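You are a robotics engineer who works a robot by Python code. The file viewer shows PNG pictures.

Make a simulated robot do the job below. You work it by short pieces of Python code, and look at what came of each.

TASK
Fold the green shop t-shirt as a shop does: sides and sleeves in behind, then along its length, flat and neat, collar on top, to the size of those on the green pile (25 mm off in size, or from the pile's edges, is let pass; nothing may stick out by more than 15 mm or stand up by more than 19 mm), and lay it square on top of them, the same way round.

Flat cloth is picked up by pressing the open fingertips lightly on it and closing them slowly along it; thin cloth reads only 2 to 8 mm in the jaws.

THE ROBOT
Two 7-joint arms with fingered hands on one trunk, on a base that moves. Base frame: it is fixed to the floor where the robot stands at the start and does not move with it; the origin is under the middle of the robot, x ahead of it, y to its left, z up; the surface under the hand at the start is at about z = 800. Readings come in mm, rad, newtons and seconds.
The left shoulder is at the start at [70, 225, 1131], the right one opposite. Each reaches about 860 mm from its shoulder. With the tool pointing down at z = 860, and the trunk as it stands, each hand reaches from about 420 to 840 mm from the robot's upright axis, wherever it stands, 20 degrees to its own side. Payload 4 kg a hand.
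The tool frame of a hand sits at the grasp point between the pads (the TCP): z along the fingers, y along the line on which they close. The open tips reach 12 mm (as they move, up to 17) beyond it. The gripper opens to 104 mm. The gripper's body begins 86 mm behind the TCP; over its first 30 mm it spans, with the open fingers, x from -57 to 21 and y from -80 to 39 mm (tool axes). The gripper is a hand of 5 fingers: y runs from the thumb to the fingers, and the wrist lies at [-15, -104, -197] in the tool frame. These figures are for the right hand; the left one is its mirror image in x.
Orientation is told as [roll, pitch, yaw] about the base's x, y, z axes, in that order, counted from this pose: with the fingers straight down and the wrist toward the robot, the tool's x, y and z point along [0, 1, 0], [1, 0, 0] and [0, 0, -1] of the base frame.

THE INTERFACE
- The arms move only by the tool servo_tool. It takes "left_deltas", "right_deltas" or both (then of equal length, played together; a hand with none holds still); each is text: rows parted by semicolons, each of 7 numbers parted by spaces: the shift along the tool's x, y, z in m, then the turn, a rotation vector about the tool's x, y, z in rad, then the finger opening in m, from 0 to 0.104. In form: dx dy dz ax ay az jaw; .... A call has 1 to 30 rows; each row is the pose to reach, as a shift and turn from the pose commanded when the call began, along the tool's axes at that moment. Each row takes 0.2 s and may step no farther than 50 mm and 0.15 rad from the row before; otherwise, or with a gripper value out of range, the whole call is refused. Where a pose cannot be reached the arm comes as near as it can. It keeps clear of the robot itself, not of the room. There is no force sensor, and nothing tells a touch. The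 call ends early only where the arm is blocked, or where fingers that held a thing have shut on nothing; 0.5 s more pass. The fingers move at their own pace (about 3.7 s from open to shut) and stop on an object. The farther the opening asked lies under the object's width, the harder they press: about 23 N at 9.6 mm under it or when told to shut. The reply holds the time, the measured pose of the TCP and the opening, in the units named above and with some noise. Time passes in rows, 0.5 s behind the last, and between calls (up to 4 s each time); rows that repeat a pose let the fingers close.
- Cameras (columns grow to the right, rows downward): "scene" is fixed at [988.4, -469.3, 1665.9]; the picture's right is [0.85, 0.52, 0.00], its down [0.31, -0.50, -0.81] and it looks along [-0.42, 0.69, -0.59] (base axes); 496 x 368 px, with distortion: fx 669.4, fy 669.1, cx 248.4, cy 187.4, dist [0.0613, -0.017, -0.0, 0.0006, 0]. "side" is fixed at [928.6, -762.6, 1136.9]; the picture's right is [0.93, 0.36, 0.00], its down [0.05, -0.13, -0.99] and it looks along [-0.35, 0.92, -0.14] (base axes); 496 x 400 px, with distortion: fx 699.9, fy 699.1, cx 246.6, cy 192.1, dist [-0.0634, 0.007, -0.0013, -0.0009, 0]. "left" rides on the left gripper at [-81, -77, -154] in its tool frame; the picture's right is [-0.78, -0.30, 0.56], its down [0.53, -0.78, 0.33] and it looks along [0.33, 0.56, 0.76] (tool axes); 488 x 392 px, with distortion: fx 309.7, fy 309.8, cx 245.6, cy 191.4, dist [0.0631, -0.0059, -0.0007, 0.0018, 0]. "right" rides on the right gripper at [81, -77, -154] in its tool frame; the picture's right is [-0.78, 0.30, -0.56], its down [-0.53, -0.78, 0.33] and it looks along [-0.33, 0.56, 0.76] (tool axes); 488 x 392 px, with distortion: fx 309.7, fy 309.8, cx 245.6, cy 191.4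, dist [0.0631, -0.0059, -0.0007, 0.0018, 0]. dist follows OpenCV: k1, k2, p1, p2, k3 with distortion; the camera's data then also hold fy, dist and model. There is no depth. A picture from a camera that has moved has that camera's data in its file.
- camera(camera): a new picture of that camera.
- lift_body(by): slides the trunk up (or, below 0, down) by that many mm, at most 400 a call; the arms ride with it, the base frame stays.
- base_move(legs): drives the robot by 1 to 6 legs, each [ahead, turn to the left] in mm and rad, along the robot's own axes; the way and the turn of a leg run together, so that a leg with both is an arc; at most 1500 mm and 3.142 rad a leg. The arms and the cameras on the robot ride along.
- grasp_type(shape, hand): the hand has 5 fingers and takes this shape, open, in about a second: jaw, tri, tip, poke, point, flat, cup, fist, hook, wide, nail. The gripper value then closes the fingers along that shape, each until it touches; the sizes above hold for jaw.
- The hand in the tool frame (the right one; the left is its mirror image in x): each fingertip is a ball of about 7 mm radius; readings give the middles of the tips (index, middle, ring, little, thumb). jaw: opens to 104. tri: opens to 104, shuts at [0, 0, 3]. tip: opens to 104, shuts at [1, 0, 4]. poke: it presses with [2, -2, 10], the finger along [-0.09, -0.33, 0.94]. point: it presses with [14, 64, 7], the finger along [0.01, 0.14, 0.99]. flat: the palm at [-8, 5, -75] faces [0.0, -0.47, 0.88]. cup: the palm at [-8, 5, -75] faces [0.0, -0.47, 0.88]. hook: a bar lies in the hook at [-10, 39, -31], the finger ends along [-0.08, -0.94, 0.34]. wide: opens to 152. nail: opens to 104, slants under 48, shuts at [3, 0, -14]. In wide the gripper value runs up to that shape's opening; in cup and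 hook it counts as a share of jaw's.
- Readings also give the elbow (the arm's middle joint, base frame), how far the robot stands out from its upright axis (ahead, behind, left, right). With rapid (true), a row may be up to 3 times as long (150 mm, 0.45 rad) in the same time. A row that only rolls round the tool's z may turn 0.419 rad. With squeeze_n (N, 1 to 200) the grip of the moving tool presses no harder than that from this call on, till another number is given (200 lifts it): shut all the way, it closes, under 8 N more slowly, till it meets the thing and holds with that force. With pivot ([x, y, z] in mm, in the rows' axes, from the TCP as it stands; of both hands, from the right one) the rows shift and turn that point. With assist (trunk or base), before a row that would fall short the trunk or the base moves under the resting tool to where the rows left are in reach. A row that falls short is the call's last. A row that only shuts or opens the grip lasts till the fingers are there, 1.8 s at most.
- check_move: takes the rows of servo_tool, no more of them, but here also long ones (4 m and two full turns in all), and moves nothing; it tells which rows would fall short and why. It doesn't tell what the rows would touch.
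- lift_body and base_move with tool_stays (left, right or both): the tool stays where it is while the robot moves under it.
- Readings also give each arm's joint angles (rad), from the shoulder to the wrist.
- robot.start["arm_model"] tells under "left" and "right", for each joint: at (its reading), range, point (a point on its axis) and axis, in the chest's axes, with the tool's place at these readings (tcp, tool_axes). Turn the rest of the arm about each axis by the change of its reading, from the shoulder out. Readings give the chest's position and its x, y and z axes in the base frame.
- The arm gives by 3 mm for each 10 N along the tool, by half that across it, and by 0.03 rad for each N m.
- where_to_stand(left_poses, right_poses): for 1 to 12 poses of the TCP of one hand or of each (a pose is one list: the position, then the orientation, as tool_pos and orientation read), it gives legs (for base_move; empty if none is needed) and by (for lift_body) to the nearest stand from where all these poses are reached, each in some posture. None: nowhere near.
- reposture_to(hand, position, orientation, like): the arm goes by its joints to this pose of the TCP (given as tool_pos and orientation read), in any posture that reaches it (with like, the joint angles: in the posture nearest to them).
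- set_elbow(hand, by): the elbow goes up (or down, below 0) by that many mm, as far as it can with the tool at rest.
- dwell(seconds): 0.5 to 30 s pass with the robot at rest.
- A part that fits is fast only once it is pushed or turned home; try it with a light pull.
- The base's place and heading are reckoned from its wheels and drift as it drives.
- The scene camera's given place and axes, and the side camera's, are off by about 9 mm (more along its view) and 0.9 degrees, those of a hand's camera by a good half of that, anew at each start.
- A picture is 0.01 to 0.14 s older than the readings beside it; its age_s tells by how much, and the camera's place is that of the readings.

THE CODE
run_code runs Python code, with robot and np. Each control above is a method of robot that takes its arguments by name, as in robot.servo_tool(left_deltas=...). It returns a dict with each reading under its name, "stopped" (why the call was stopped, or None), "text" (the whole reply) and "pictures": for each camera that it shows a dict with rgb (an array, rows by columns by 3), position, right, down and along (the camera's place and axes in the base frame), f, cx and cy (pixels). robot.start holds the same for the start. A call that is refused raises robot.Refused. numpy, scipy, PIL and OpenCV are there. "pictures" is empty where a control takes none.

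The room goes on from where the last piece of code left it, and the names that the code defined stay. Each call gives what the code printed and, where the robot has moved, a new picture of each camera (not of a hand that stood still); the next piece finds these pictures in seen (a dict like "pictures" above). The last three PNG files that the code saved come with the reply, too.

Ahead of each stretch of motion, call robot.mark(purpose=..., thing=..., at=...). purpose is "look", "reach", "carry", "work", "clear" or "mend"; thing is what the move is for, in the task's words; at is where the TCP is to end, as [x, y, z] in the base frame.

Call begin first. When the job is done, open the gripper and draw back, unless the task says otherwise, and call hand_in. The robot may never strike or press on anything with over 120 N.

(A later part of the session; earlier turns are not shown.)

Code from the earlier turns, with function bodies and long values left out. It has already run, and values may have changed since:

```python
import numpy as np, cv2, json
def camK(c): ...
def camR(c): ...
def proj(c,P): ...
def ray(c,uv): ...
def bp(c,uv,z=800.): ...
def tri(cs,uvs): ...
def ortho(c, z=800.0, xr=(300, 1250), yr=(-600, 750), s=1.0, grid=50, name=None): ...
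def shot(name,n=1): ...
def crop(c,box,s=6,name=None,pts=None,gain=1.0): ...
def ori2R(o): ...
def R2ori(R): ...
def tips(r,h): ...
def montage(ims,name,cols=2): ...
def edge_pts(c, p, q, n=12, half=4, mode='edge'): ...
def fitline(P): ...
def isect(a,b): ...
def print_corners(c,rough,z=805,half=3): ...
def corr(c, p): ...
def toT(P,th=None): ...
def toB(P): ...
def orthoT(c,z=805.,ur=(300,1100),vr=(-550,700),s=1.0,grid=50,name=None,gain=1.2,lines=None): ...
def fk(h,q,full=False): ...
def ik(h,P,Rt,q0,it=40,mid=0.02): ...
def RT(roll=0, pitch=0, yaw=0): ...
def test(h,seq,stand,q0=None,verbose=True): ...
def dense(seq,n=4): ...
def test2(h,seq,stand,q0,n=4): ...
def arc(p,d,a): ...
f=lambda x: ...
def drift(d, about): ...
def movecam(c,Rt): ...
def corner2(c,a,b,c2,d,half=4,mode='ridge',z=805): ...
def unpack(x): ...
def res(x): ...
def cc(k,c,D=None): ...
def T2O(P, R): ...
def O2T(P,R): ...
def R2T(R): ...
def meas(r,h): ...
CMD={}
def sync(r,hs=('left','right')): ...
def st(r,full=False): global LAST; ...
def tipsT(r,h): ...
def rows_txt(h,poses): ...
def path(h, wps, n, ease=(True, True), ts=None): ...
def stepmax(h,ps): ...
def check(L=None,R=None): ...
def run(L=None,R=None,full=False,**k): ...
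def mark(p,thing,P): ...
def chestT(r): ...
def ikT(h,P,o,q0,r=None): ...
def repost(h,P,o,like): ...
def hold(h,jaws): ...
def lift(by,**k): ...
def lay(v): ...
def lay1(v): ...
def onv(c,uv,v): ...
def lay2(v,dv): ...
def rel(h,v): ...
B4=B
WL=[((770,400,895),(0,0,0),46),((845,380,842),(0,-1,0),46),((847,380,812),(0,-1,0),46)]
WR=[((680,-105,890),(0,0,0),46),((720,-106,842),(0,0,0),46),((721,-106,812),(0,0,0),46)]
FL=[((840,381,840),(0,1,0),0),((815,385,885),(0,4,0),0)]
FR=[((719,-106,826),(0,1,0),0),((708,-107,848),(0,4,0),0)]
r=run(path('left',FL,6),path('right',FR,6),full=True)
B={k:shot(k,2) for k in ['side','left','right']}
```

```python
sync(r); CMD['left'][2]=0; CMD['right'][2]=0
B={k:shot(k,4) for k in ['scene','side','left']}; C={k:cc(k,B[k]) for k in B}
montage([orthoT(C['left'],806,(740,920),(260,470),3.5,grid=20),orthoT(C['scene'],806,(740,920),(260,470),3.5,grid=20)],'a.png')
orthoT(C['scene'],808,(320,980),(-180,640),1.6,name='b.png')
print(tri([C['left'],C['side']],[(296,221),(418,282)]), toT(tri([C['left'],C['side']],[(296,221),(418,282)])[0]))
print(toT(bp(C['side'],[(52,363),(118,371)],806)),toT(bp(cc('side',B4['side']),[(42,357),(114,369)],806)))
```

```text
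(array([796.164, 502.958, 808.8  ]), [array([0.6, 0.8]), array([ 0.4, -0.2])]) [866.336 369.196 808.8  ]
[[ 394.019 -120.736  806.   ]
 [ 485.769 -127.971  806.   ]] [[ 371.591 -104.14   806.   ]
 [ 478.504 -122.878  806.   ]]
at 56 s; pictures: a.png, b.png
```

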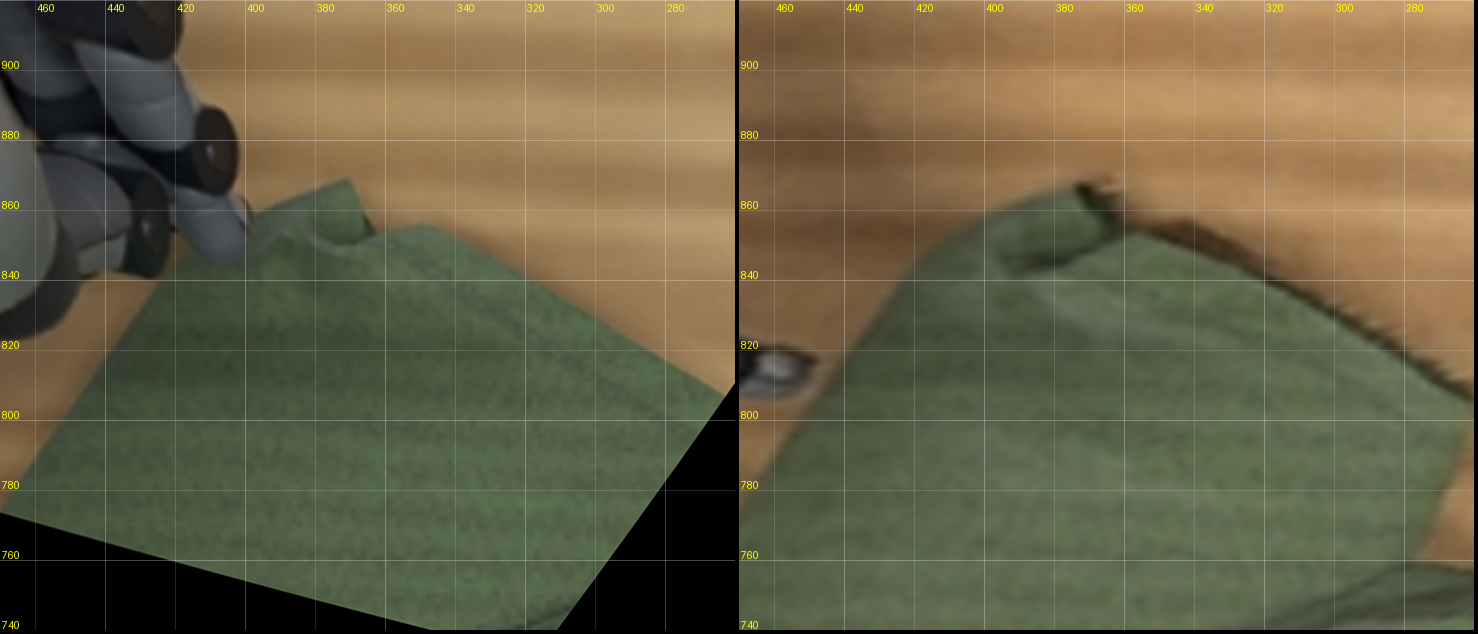

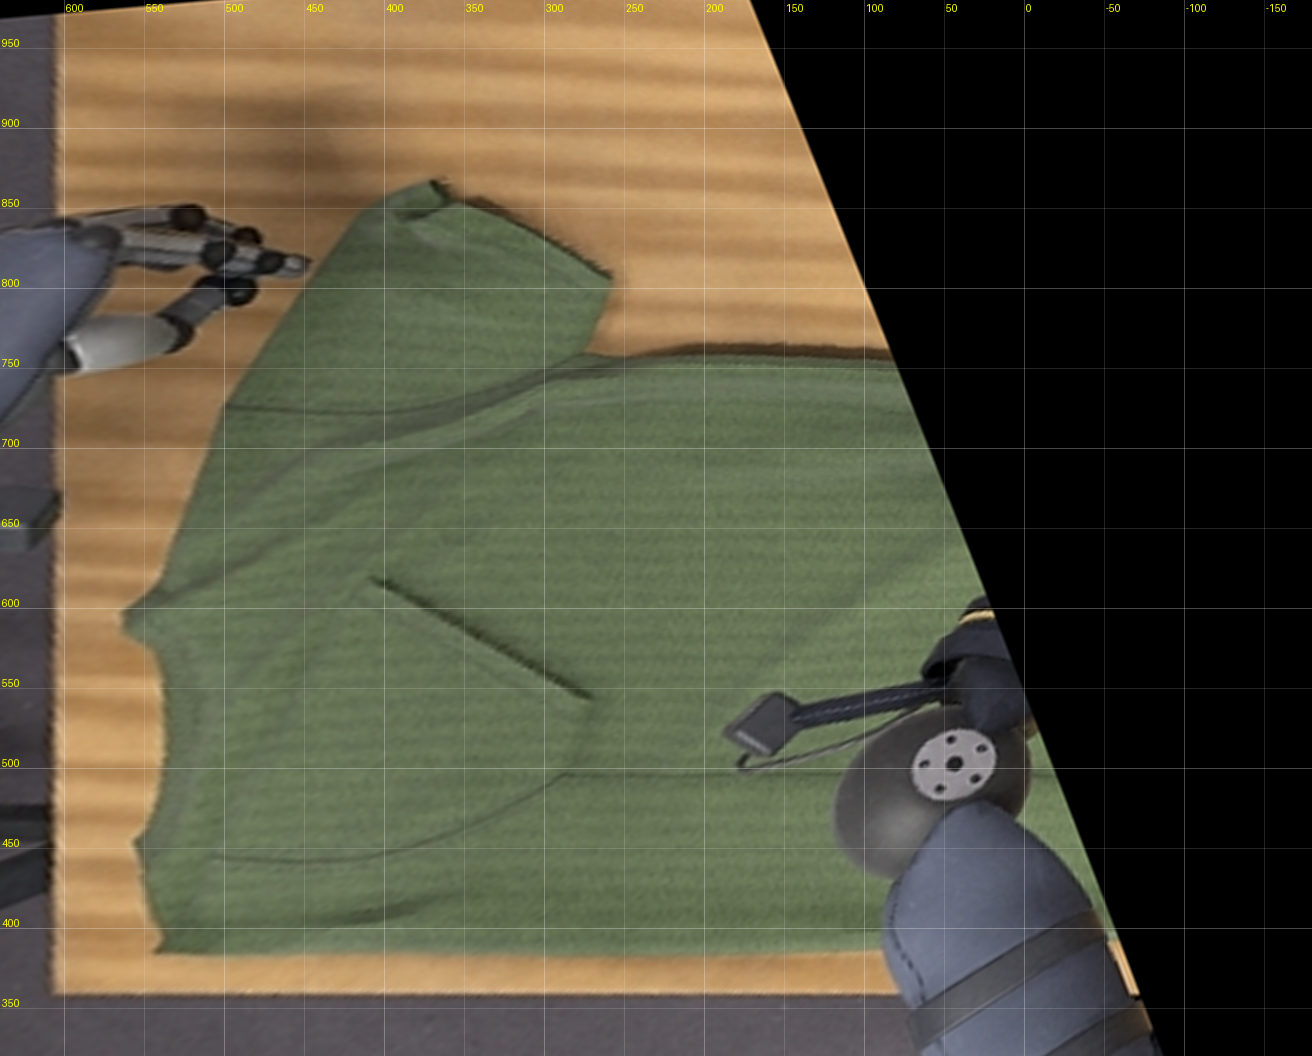

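```python
mark('mend','green shop t-shirt (take the sleeve tip again)',(822,378,812))
L=path('left',[((821,381,862),(0,2,0),58),((822,379,842),(0,0,0),58)],8,ease=(False,False))
L=[(p,R_,58) for p,R_,j in L]+[(np.array([822,378,z]),RT(0,-1,0),58) for z in (836,828,820,815,812.)]
r=run(L=L,full=True); print(tipsT(r,'left').round(1))
```

```text
t 59.1 stopped None chest [ 122.5  209.4 1252. ] hd 0.1
  left [822.9 377.3 814. ] [-0.2 -0.8  0. ] gap 57.7 meas-cmd [ 0.9 -0.7  2. ] q [ 1.    0.39 -1.26  1.    0.65 -0.85  0.79]
    tips [[-5.8, 34.7, 4.4], [11.1, 35.7, 3.7], [28.2, 36.9, -0.1], [42.2, 39.3, -12.1], [-0.2, -37.1, 3.3]]
  right [ 710.2 -106.1  844.8] [0.1 3.1 0.3] gap 4.8 meas-cmd [ 0.1 -0.2 -0.3] q [ 0.79  0.97 -1.17  1.62  0.61 -0.8   0.87]
    tips [[3.2, 11.7, 4.5], [-11.1, 8.3, 2.6], [-27.6, 3.0, 1.3], [-42.2, 5.7, -12.3], [1.0, -3.6, 0.6]]
[[857.5 371.5 809.1]
 [858.5 388.4 809.8]
 [859.7 405.5 813.5]
 [862.3 419.5 825.4]
 [785.7 377.  811.2]]
at 59 s; pictures: scene, left, side
```

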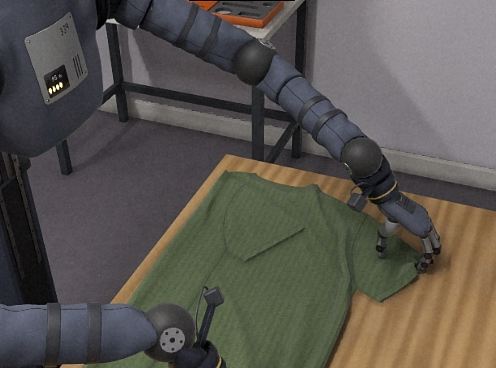

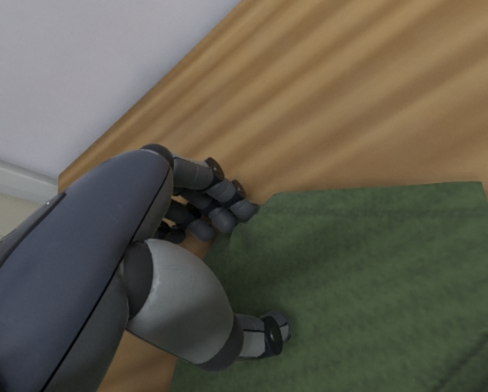

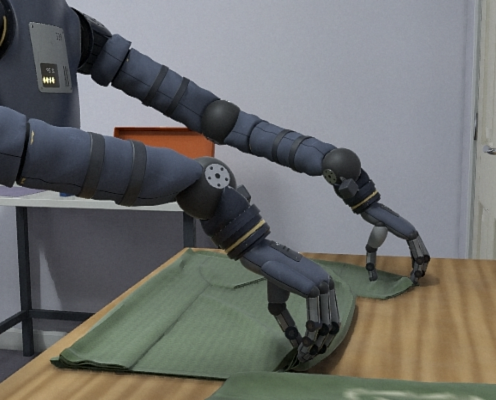

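```python
r=run(L=hold('left',[20,0,0]),full=True,squeeze_n=12)
B={k:shot(k,2) for k in ['side','left','scene']}
montage([crop(B['left'],(180,170,380,350),4,gain=1.7),crop(B['side'],(350,230,450,320),8,gain=1.4)],'a.png')
```

```text
t 61.0 stopped None chest [ 122.8  209.4 1251.9] hd 0.1
  left [821.7 377.7 812.4] [-0.2 -1.  -0. ] gap 14.4 meas-cmd [-0.3 -0.3  0.4] q [ 1.    0.39 -1.26  1.    0.65 -0.85  0.79]
    tips [[-5.9, 10.8, 1.6], [10.8, 11.1, 2.8], [27.6, 10.2, 1.1], [42.9, 12.0, -11.9], [-1.2, -5.4, 0.3]]
  right [ 710.4 -106.   844.8] [0.1 3.  0.3] gap 4.8 meas-cmd [ 0.3 -0.1 -0.3] q [ 0.79  0.97 -1.17  1.62  0.61 -0.8   0.87]
    tips [[3.2, 11.7, 4.5], [-11.1, 8.3, 2.6], [-27.6, 3.0, 1.3], [-42.2, 5.7, -12.3], [1.0, -3.6, 0.6]]
at 61 s; pictures: scene, left, side, a.png
```

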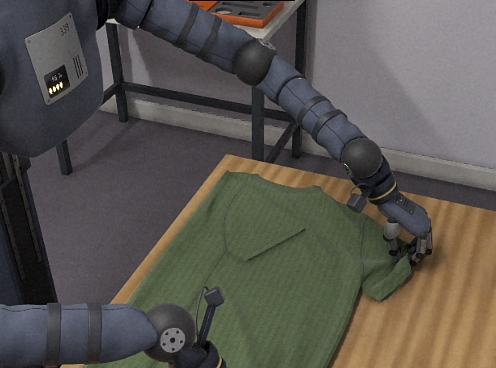

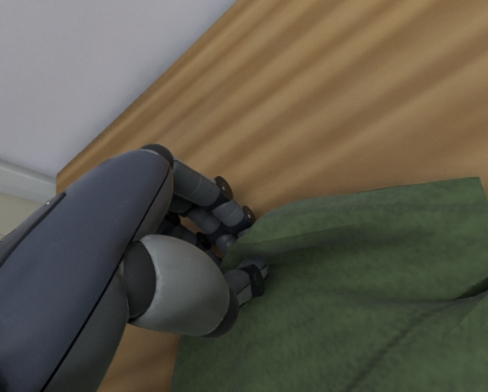

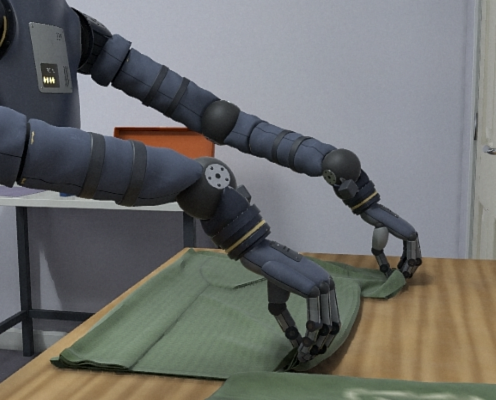

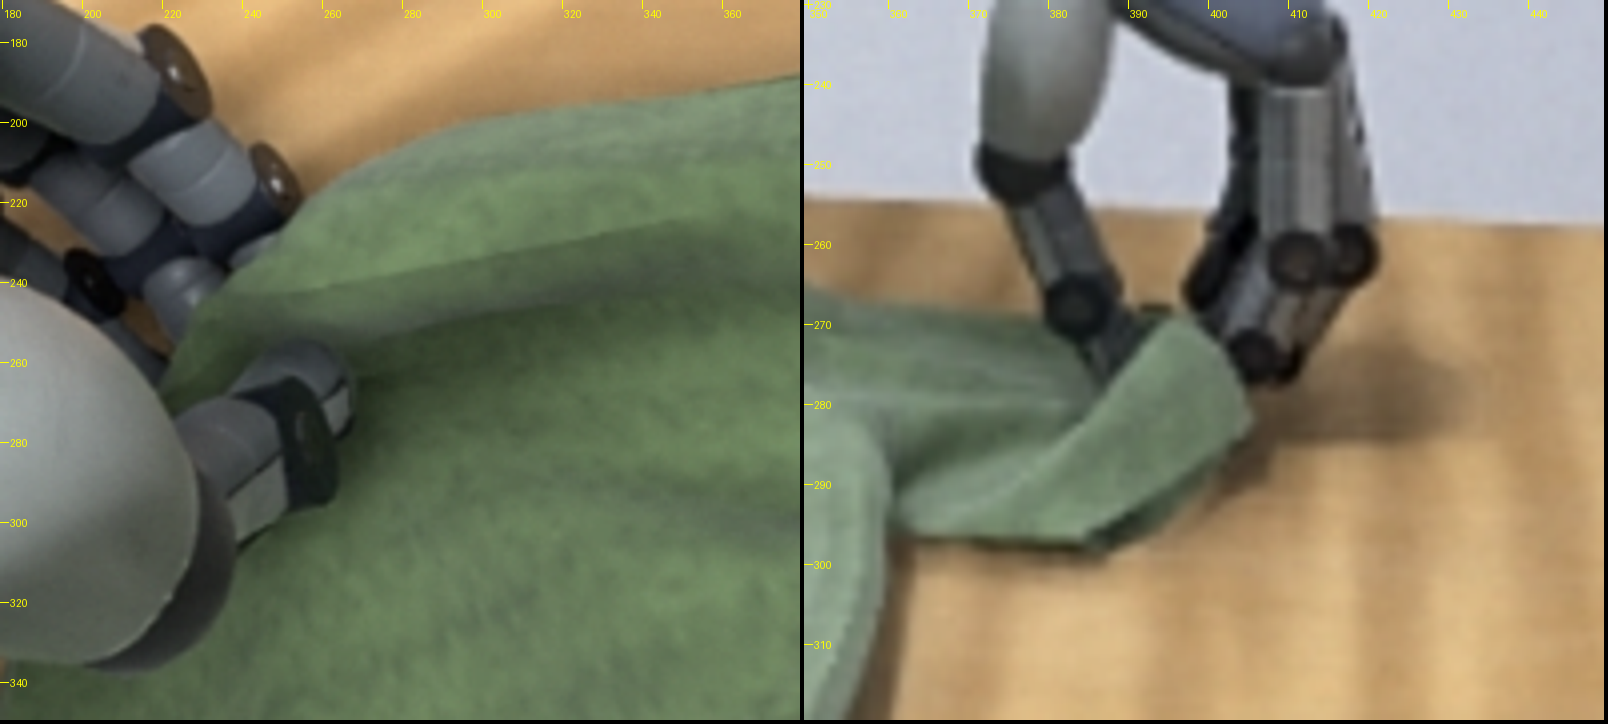

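```python
mark('work','green shop t-shirt (fold the second side in)',(523,386,828))
FL=[((818,379,836),(0,0,0),0),((780,386,900),(0,4,0),0),((700,393,950),(0,10,0),0),((640,394,948),(0,13,0),0)]
FR=[((709,-106,846),(0,3,0),0),((700,-107,855),(0,4,0),0),((674,-109,868),(0,10,0),0),((652,-110,866),(0,13,0),0)]
ts=[.14,.42,.77,1]
r=run(path('left',FL,14,ts=ts),path('right',FR,14,ts=ts),full=True)
B={k:shot(k,3) for k in ['side','scene']}; C={k:cc(k,B[k]) for k in B}
crop(B['side'],(20,150,420,400),3,'a.png',gain=1.4); crop(B['scene'],(150,100,450,368),4,'b.png',gain=1.4)
```

```text
t 64.2 stopped None chest [ 122.9  209.5 1251.5] hd 0.1
  left [640.  393.8 947.7] [ 0.1 13.1  0. ] gap 3.7 meas-cmd [-0.  -0.2 -0.3] q [ 0.86  0.94 -1.24  2.19  0.26 -1.29  1.3 ]
    tips [[-6.2, 10.6, 3.9], [11.6, 7.4, 2.7], [27.3, 3.1, 0.8], [42.3, 5.5, -11.8], [-1.2, -5.0, 1.0]]
  right [ 652.4 -110.1  865.3] [ 0.2 13.  -0.1] gap 4.8 meas-cmd [ 0.4 -0.1 -0.7] q [ 0.56  1.16 -1.08  1.93  0.21 -0.76  1.23]
    tips [[3.2, 11.7, 4.5], [-11.1, 8.3, 2.6], [-27.6, 3.0, 1.3], [-42.2, 5.7, -12.3], [1.0, -3.6, 0.6]]
at 65 s; pictures: scene, right, left, side, a.png, b.png
```

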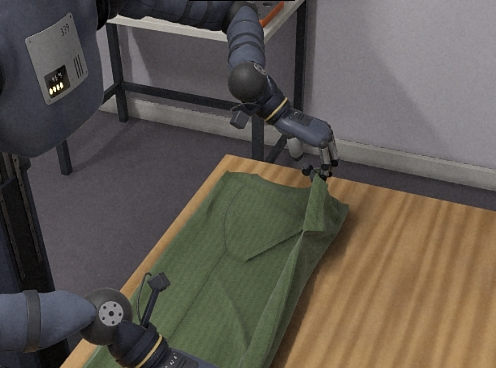

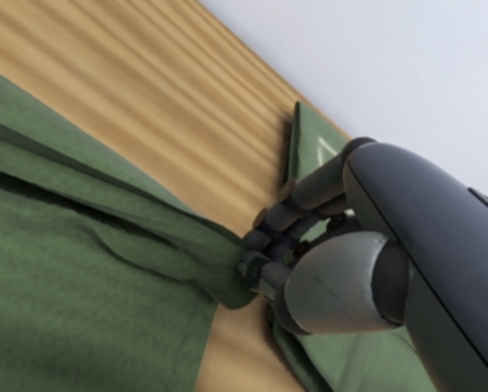

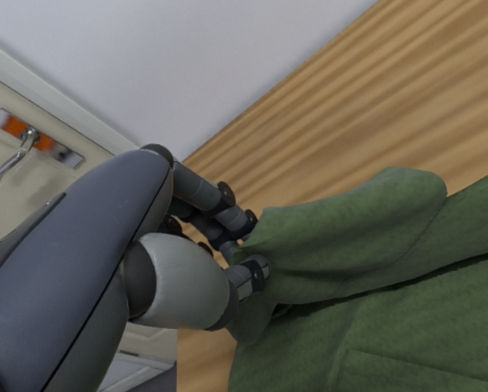

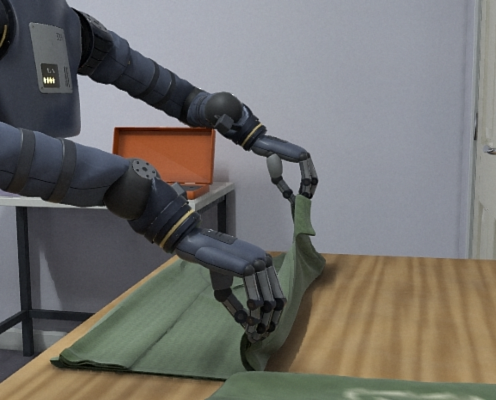

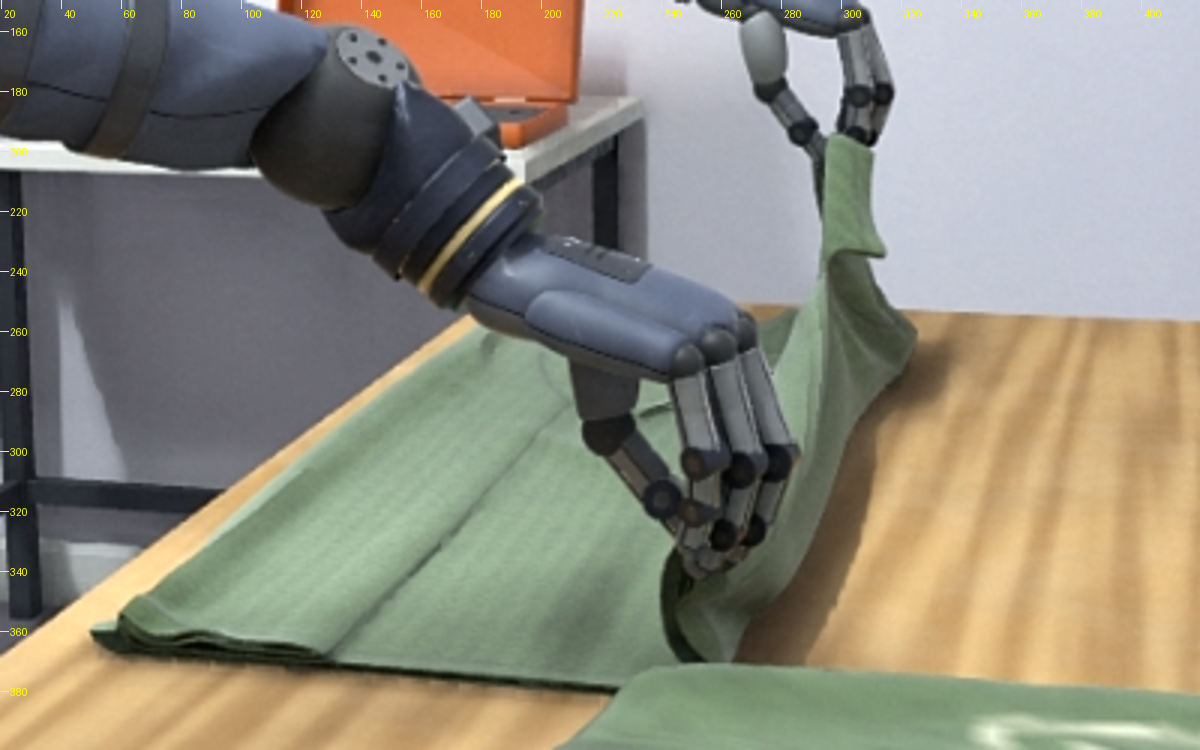

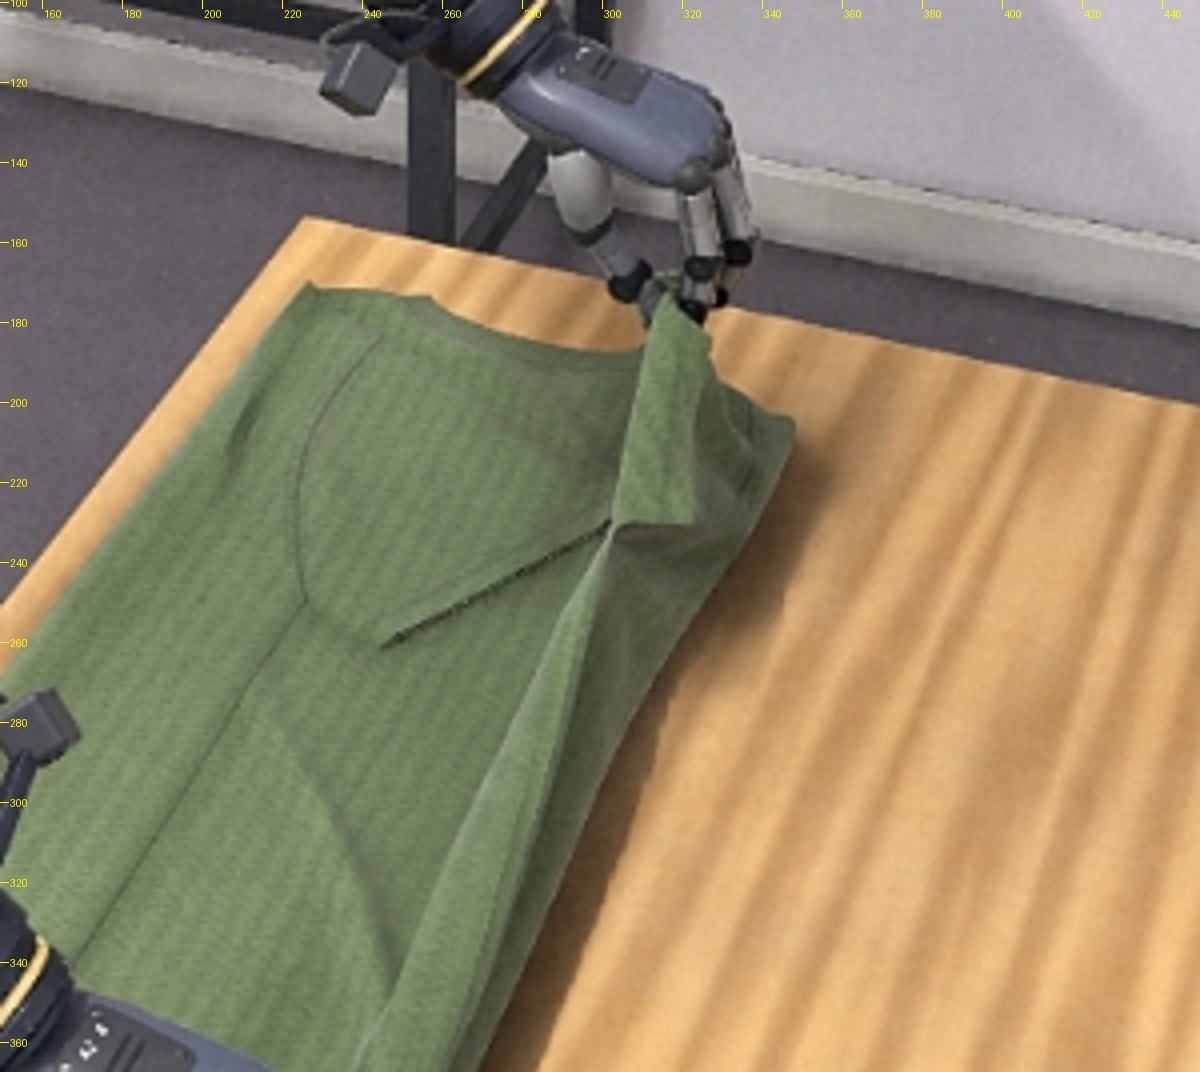

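```python
FL=[((585,393,905),(0,15,0),0),((532,388,838),(0,15,0),0)]
FR=[((635,-110,855),(0,15,0),0),((614,-109,834),(0,15,0),0)]
r=run(path('left',FL,10,ts=[.45,1]),path('right',FR,10,ts=[.45,1]))
B={k:shot(k,3) for k in ['side','scene','left','right']}; C={k:cc(k,B[k]) for k in B}
crop(B['side'],(20,200,350,400),4,'a.png',gain=1.4); orthoT(C['scene'],810,(340,740),(-150,640),1.8,name='b.png',grid=25)
montage([orthoT(C['left'],810,(480,740),(200,600),2,grid=25),orthoT(C['right'],810,(480,740),(-200,200),2,grid=25)],'c.png')
```

```text
t 67.0 stopped None chest [ 123.   209.5 1252.6] hd 0.1
  left [531.9 388.  837. ] [ 0.3 14.9 -0.1] gap 3.7 meas-cmd [-0.1  0.  -1. ] q [ 0.5   0.96 -1.41  2.24 -0.29 -1.27  1.56]
  right [ 613.9 -109.   833.9] [ 0.1 15.1  0. ] gap 4.8 meas-cmd [-0.1  0.  -0.1] q [ 0.38  1.18 -1.04  1.97 -0.06 -0.73  1.42]
at 67 s; pictures: scene, right, left, side, a.png, b.png, c.png
```

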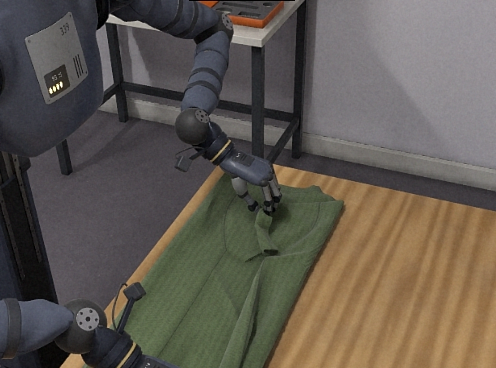

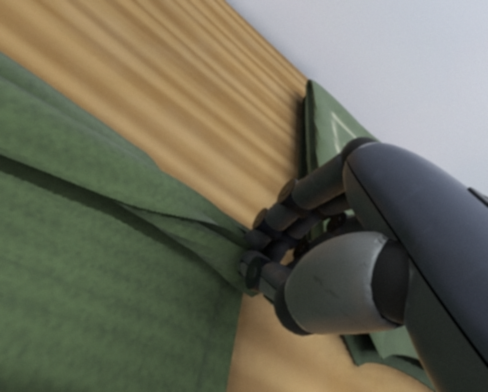

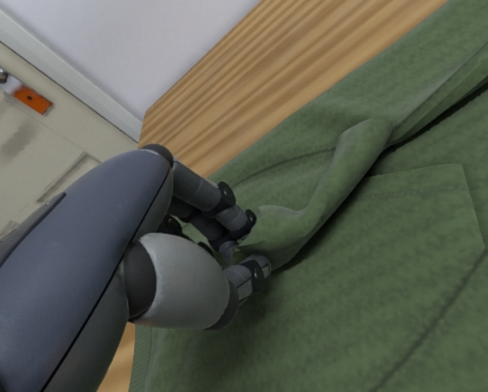

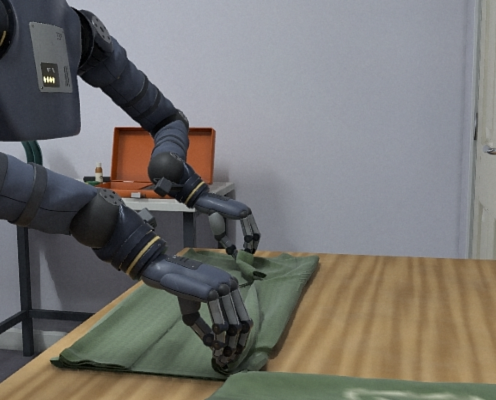

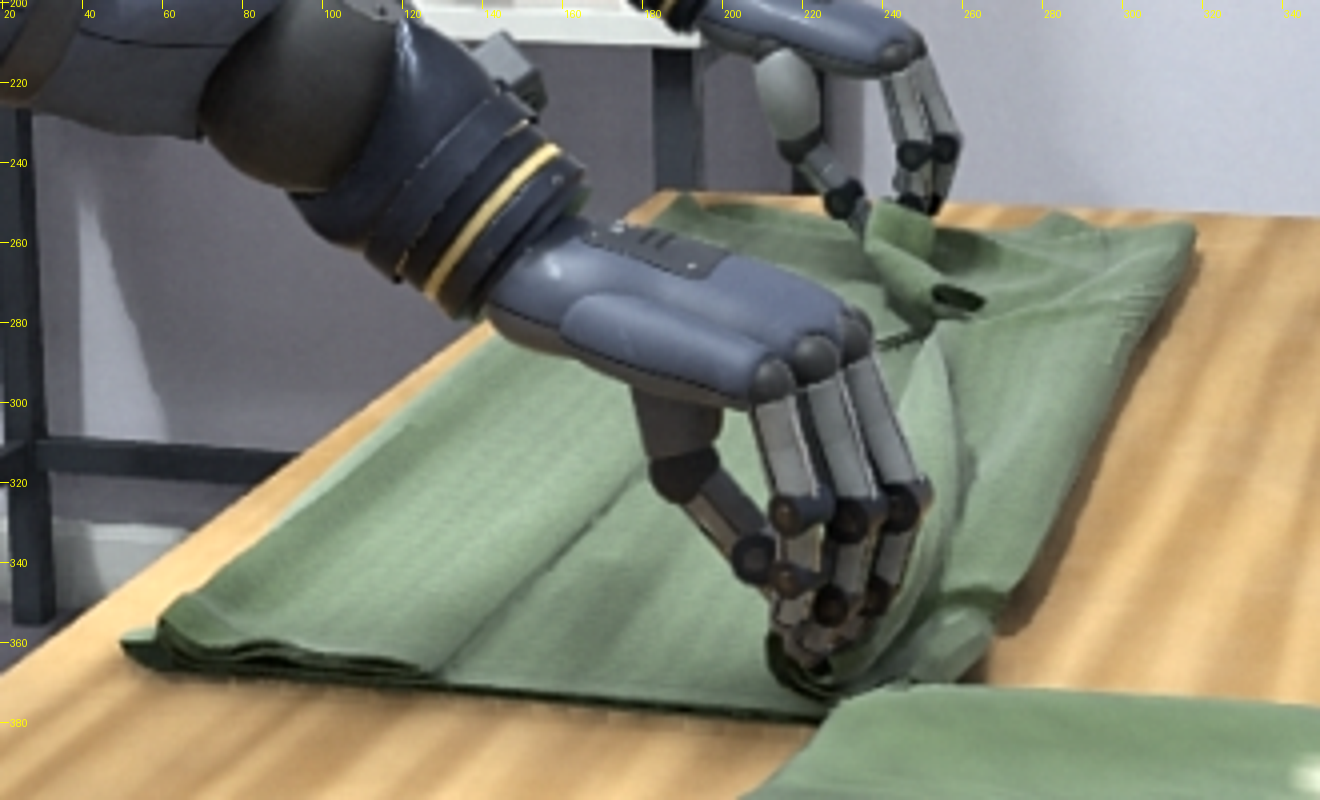

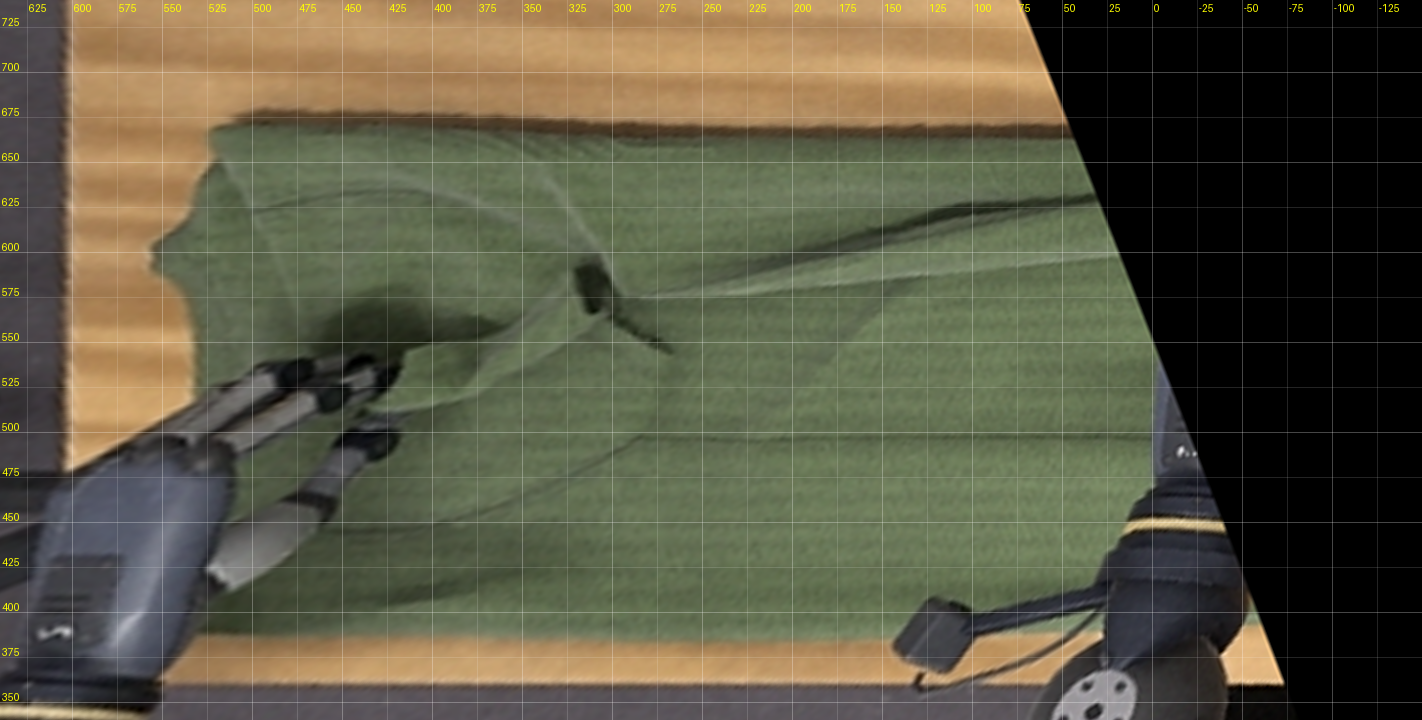

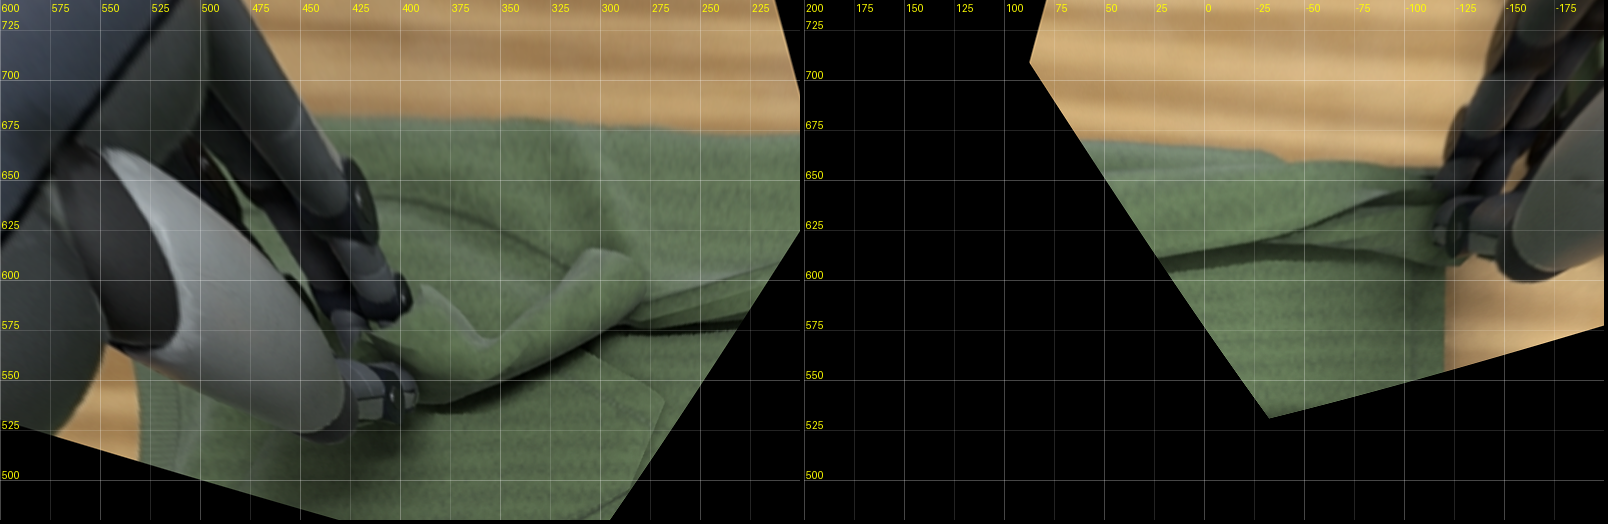

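```python
mark('clear','green shop t-shirt',(500,388,900))
def seq(lst): return [(np.array(p,float),RT(*o),j) for p,o,j in lst]
L=seq([((526,388,834),(0,14,0),0),((523,388,832),(0,12,0),25),((523,388,832),(0,12,0),40),((523,388,832),(0,12,0),55)])
R=seq([((613,-109,831),(0,14,0),0),((612,-109,830),(0,12,0),25),((612,-109,830),(0,12,0),40),((612,-109,830),(0,12,0),55)])
r=run(L,R)
L=path('left',[((518,388,860),(0,10,0),62),((510,388,930),(0,5,0),62)],7)
R=path('right',[((607,-109,860),(0,10,0),62),((585,-109,930),(0,5,0),62)],7)
r=run(L,R)
B={k:shot(k,4) for k in ['side','scene','left','right']}; C={k:cc(k,B[k]) for k in B}
crop(B['side'],(20,200,350,400),4,'a.png',gain=1.4); orthoT(C['scene'],810,(340,740),(-150,640),1.8,name='b.png',grid=25)
montage([crop(B['left'],(200,0,488,392),3,gain=1.5),crop(B['right'],(0,0,288,392),3,gain=1.5)],'c.png')
```

```text
t 68.9 stopped None chest [ 123.   209.5 1252.6] hd 0.1
  left [523.2 388.1 831.6] [ 0.2 11.9 -0.1] gap 53.3 meas-cmd [ 0.2  0.1 -0.4] q [ 0.5   0.96 -1.41  2.25 -0.23 -1.27  1.55]
  right [ 612.  -109.3  830.1] [ 0.2 11.9  0. ] gap 53.3 meas-cmd [-0.  -0.3  0.1] q [ 0.42  1.18 -1.07  1.96  0.05 -0.74  1.35]
t 70.7 stopped None chest [ 122.9  209.5 1252.5] hd 0.1
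  left [510.4 387.5 930. ] [-0.1  5.2  0.1] gap 61.8 meas-cmd [ 0.4 -0.5 -0. ] q [ 0.71  1.02 -1.3   2.5   0.2  -1.5   1.41]
  right [ 585.  -108.7  929.7] [ 0.2  5.3 -0.1] gap 62.5 meas-cmd [ 0.   0.3 -0.3] q [ 0.6   1.36 -1.01  2.22  0.51 -0.93  1.13]
at 71 s; pictures: scene, right, left, side, a.png, b.png, c.png
```

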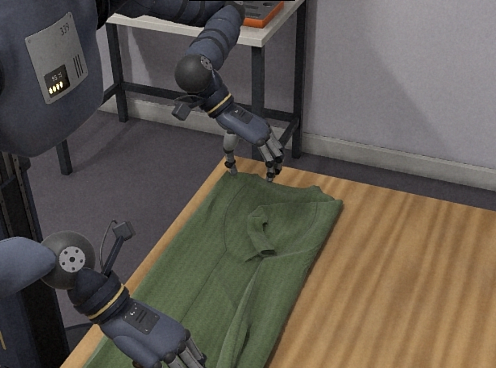

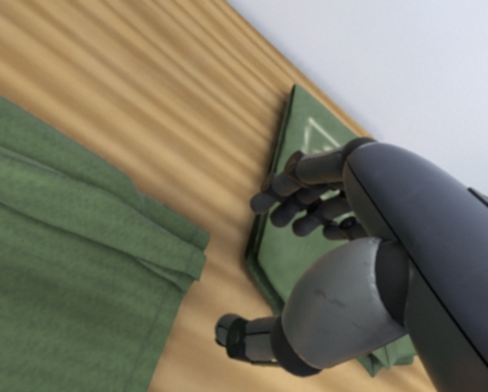

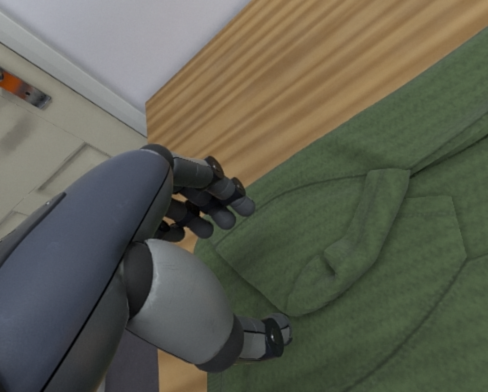

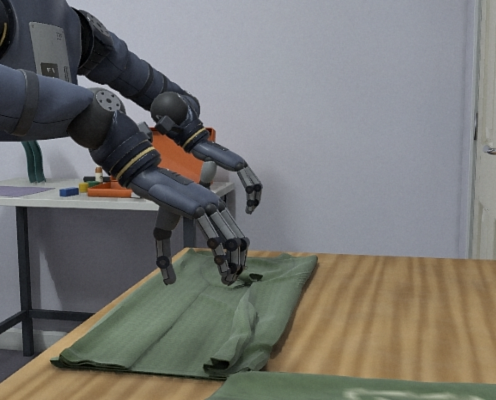

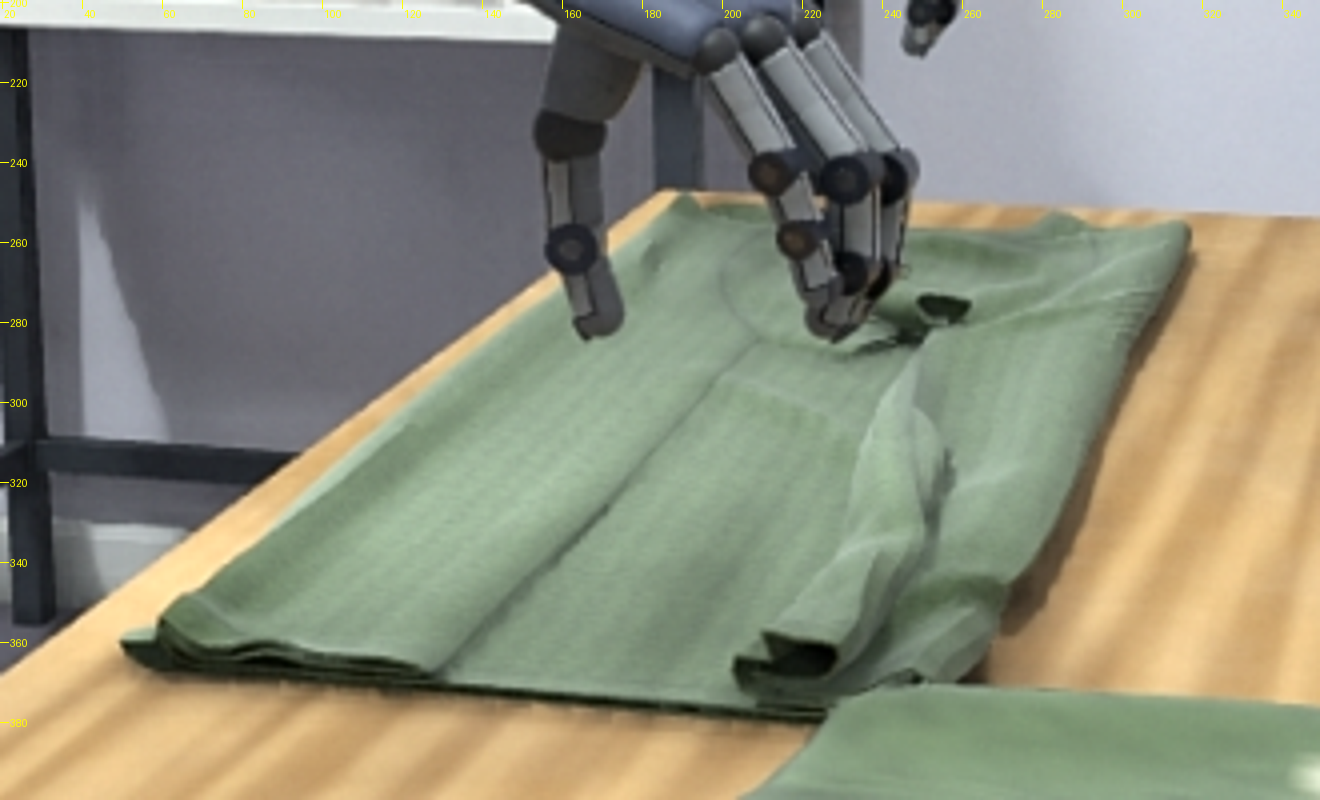

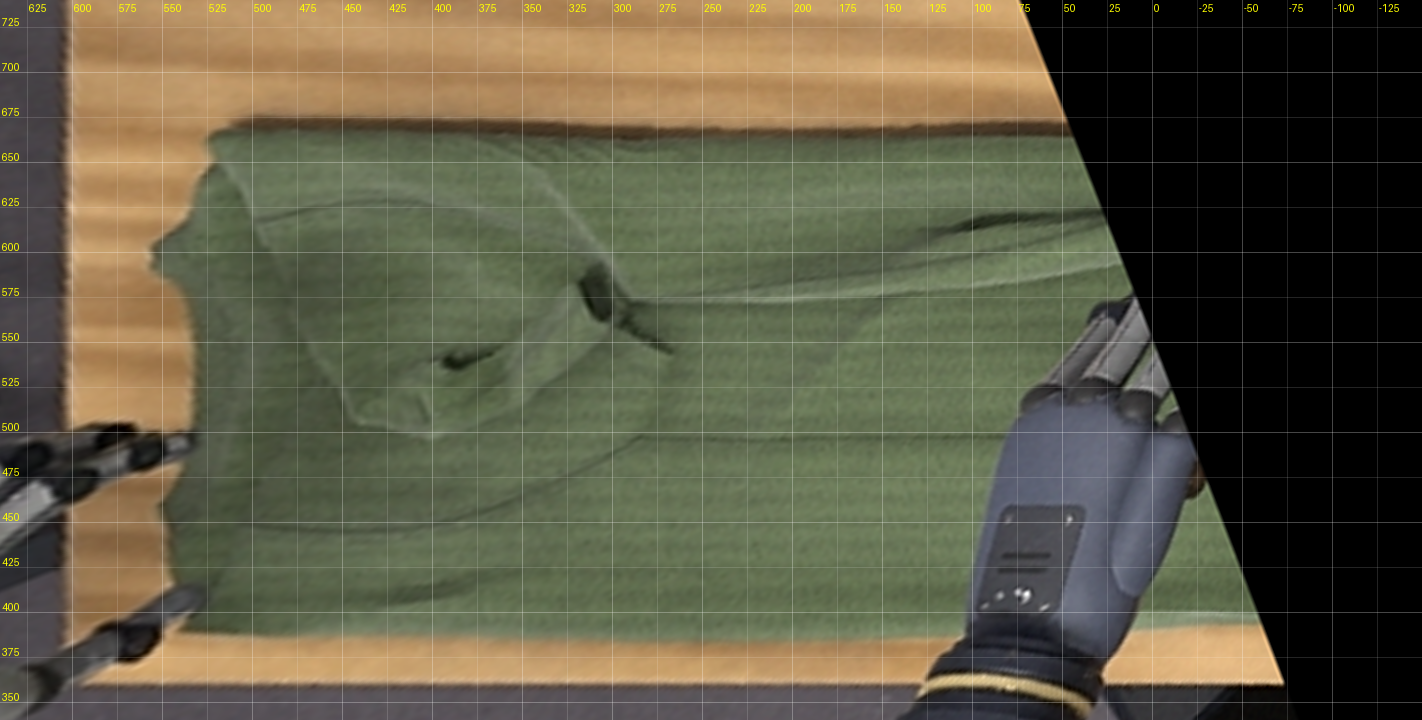

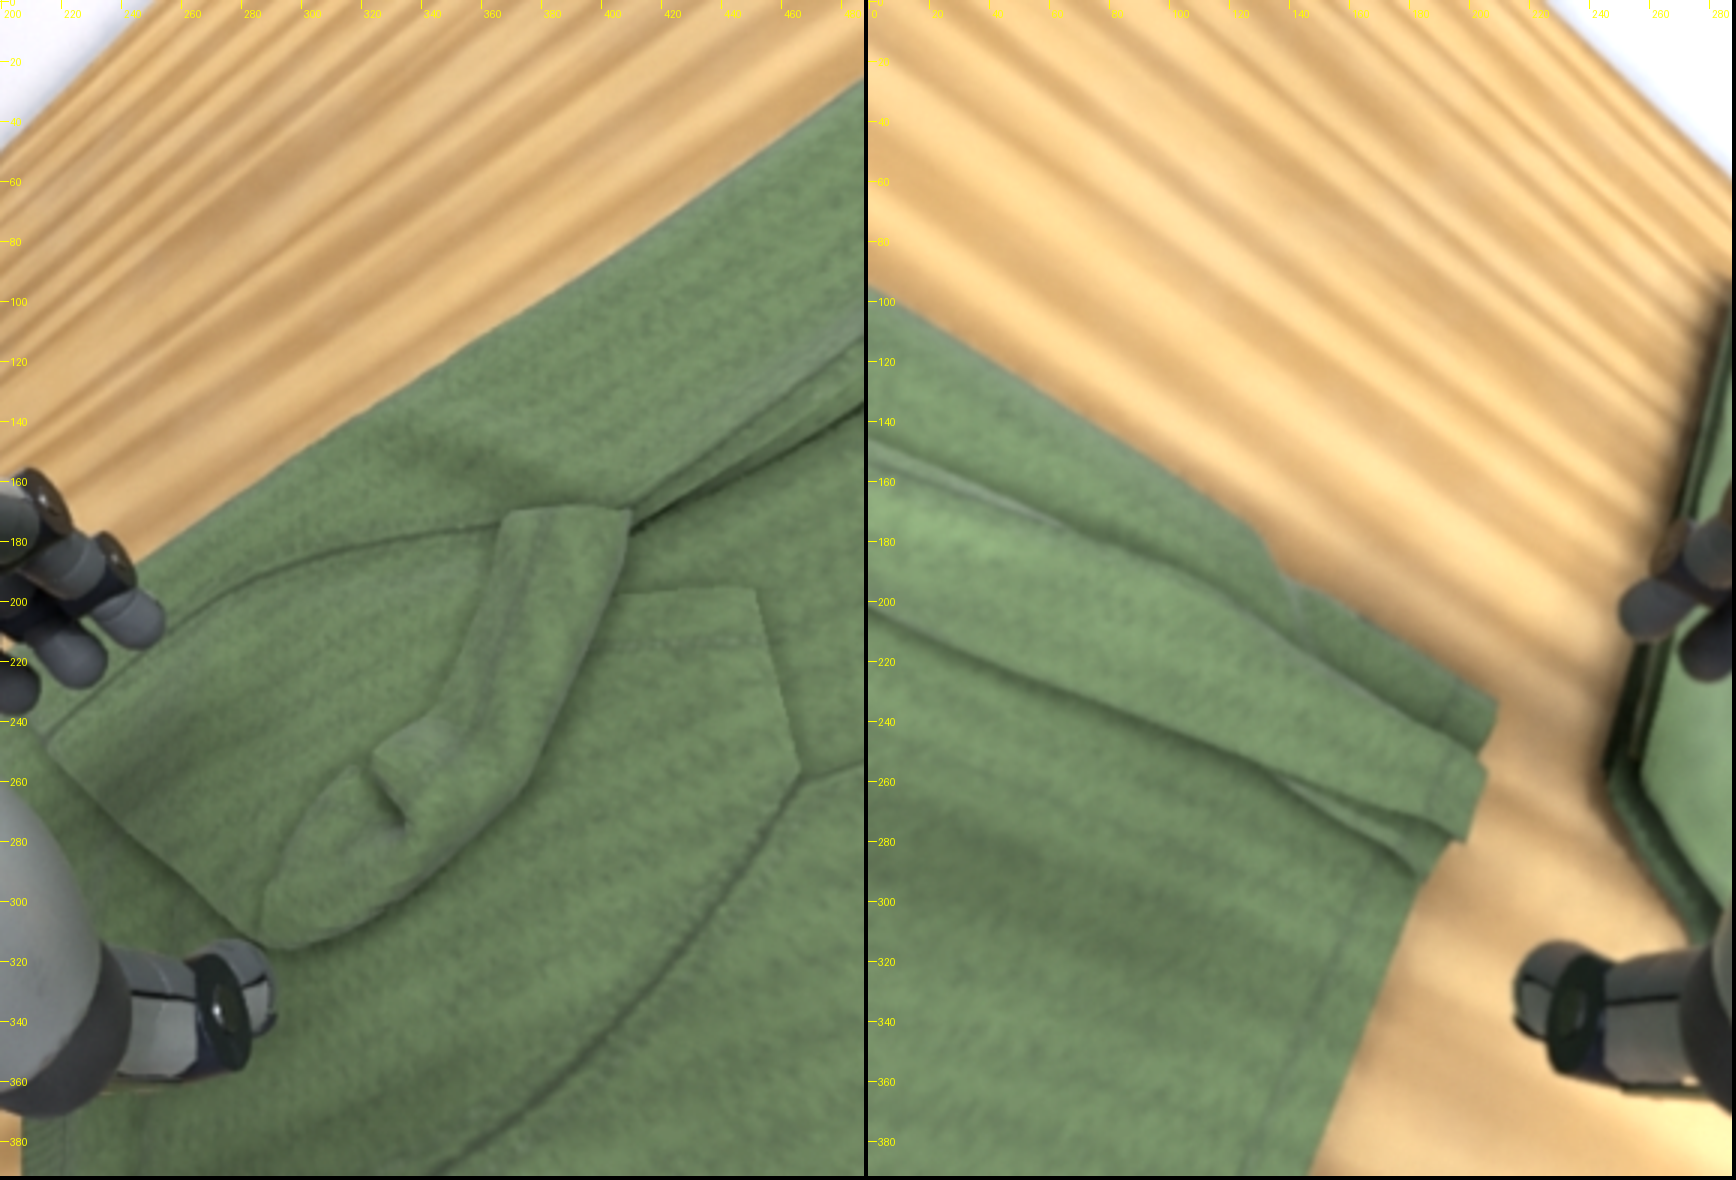

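```python
B5=B; C5=C
montage([orthoT(C['left'],820,(460,690),(250,520),2.8,grid=20,gain=1.6),orthoT(C['scene'],820,(460,690),(250,520),2.8,grid=20,gain=1.5)],'a.png')
orthoT(C['right'],817,(500,700),(-160,150),4,grid=20,gain=1.6,name='b.png')
def T3(cs,uvs): P,e=tri([C[k] for k in cs],uvs); print(toT(P).round(1),e)
T3(['left','side'],[(367,171),(262,275)])
T3(['left','side'],[(410,170),(249,274)])
T3(['right','side'],[(199,280),(210,357.5)])
T3(['right','side'],[(206,256),(228,362)])
T3(['right','side'],[(187,291),(203,364.5)])
crop(B['side'],(190,300,290,385),12,'c.png',gain=1.5)
```

```text
[589.3 306.1 824.7] [array([0.5, 0.4]), array([ 0.3, -0.2])]
[568.3 280.1 830.7] [array([-2.2, -1.6]), array([-1. ,  0.5])]
[ 600.3 -121.4  829.7] [array([ 0.1, -0.6]), array([-0.4,  0.1])]
[ 623.4 -121.5  826.1] [array([-0.1,  0.5]), array([ 0.3, -0.1])]
[ 591.1 -118.8  819.2] [array([ 0. , -0.3]), array([-0.2,  0.1])]
at 71 s; pictures: a.png, b.png, c.png
```

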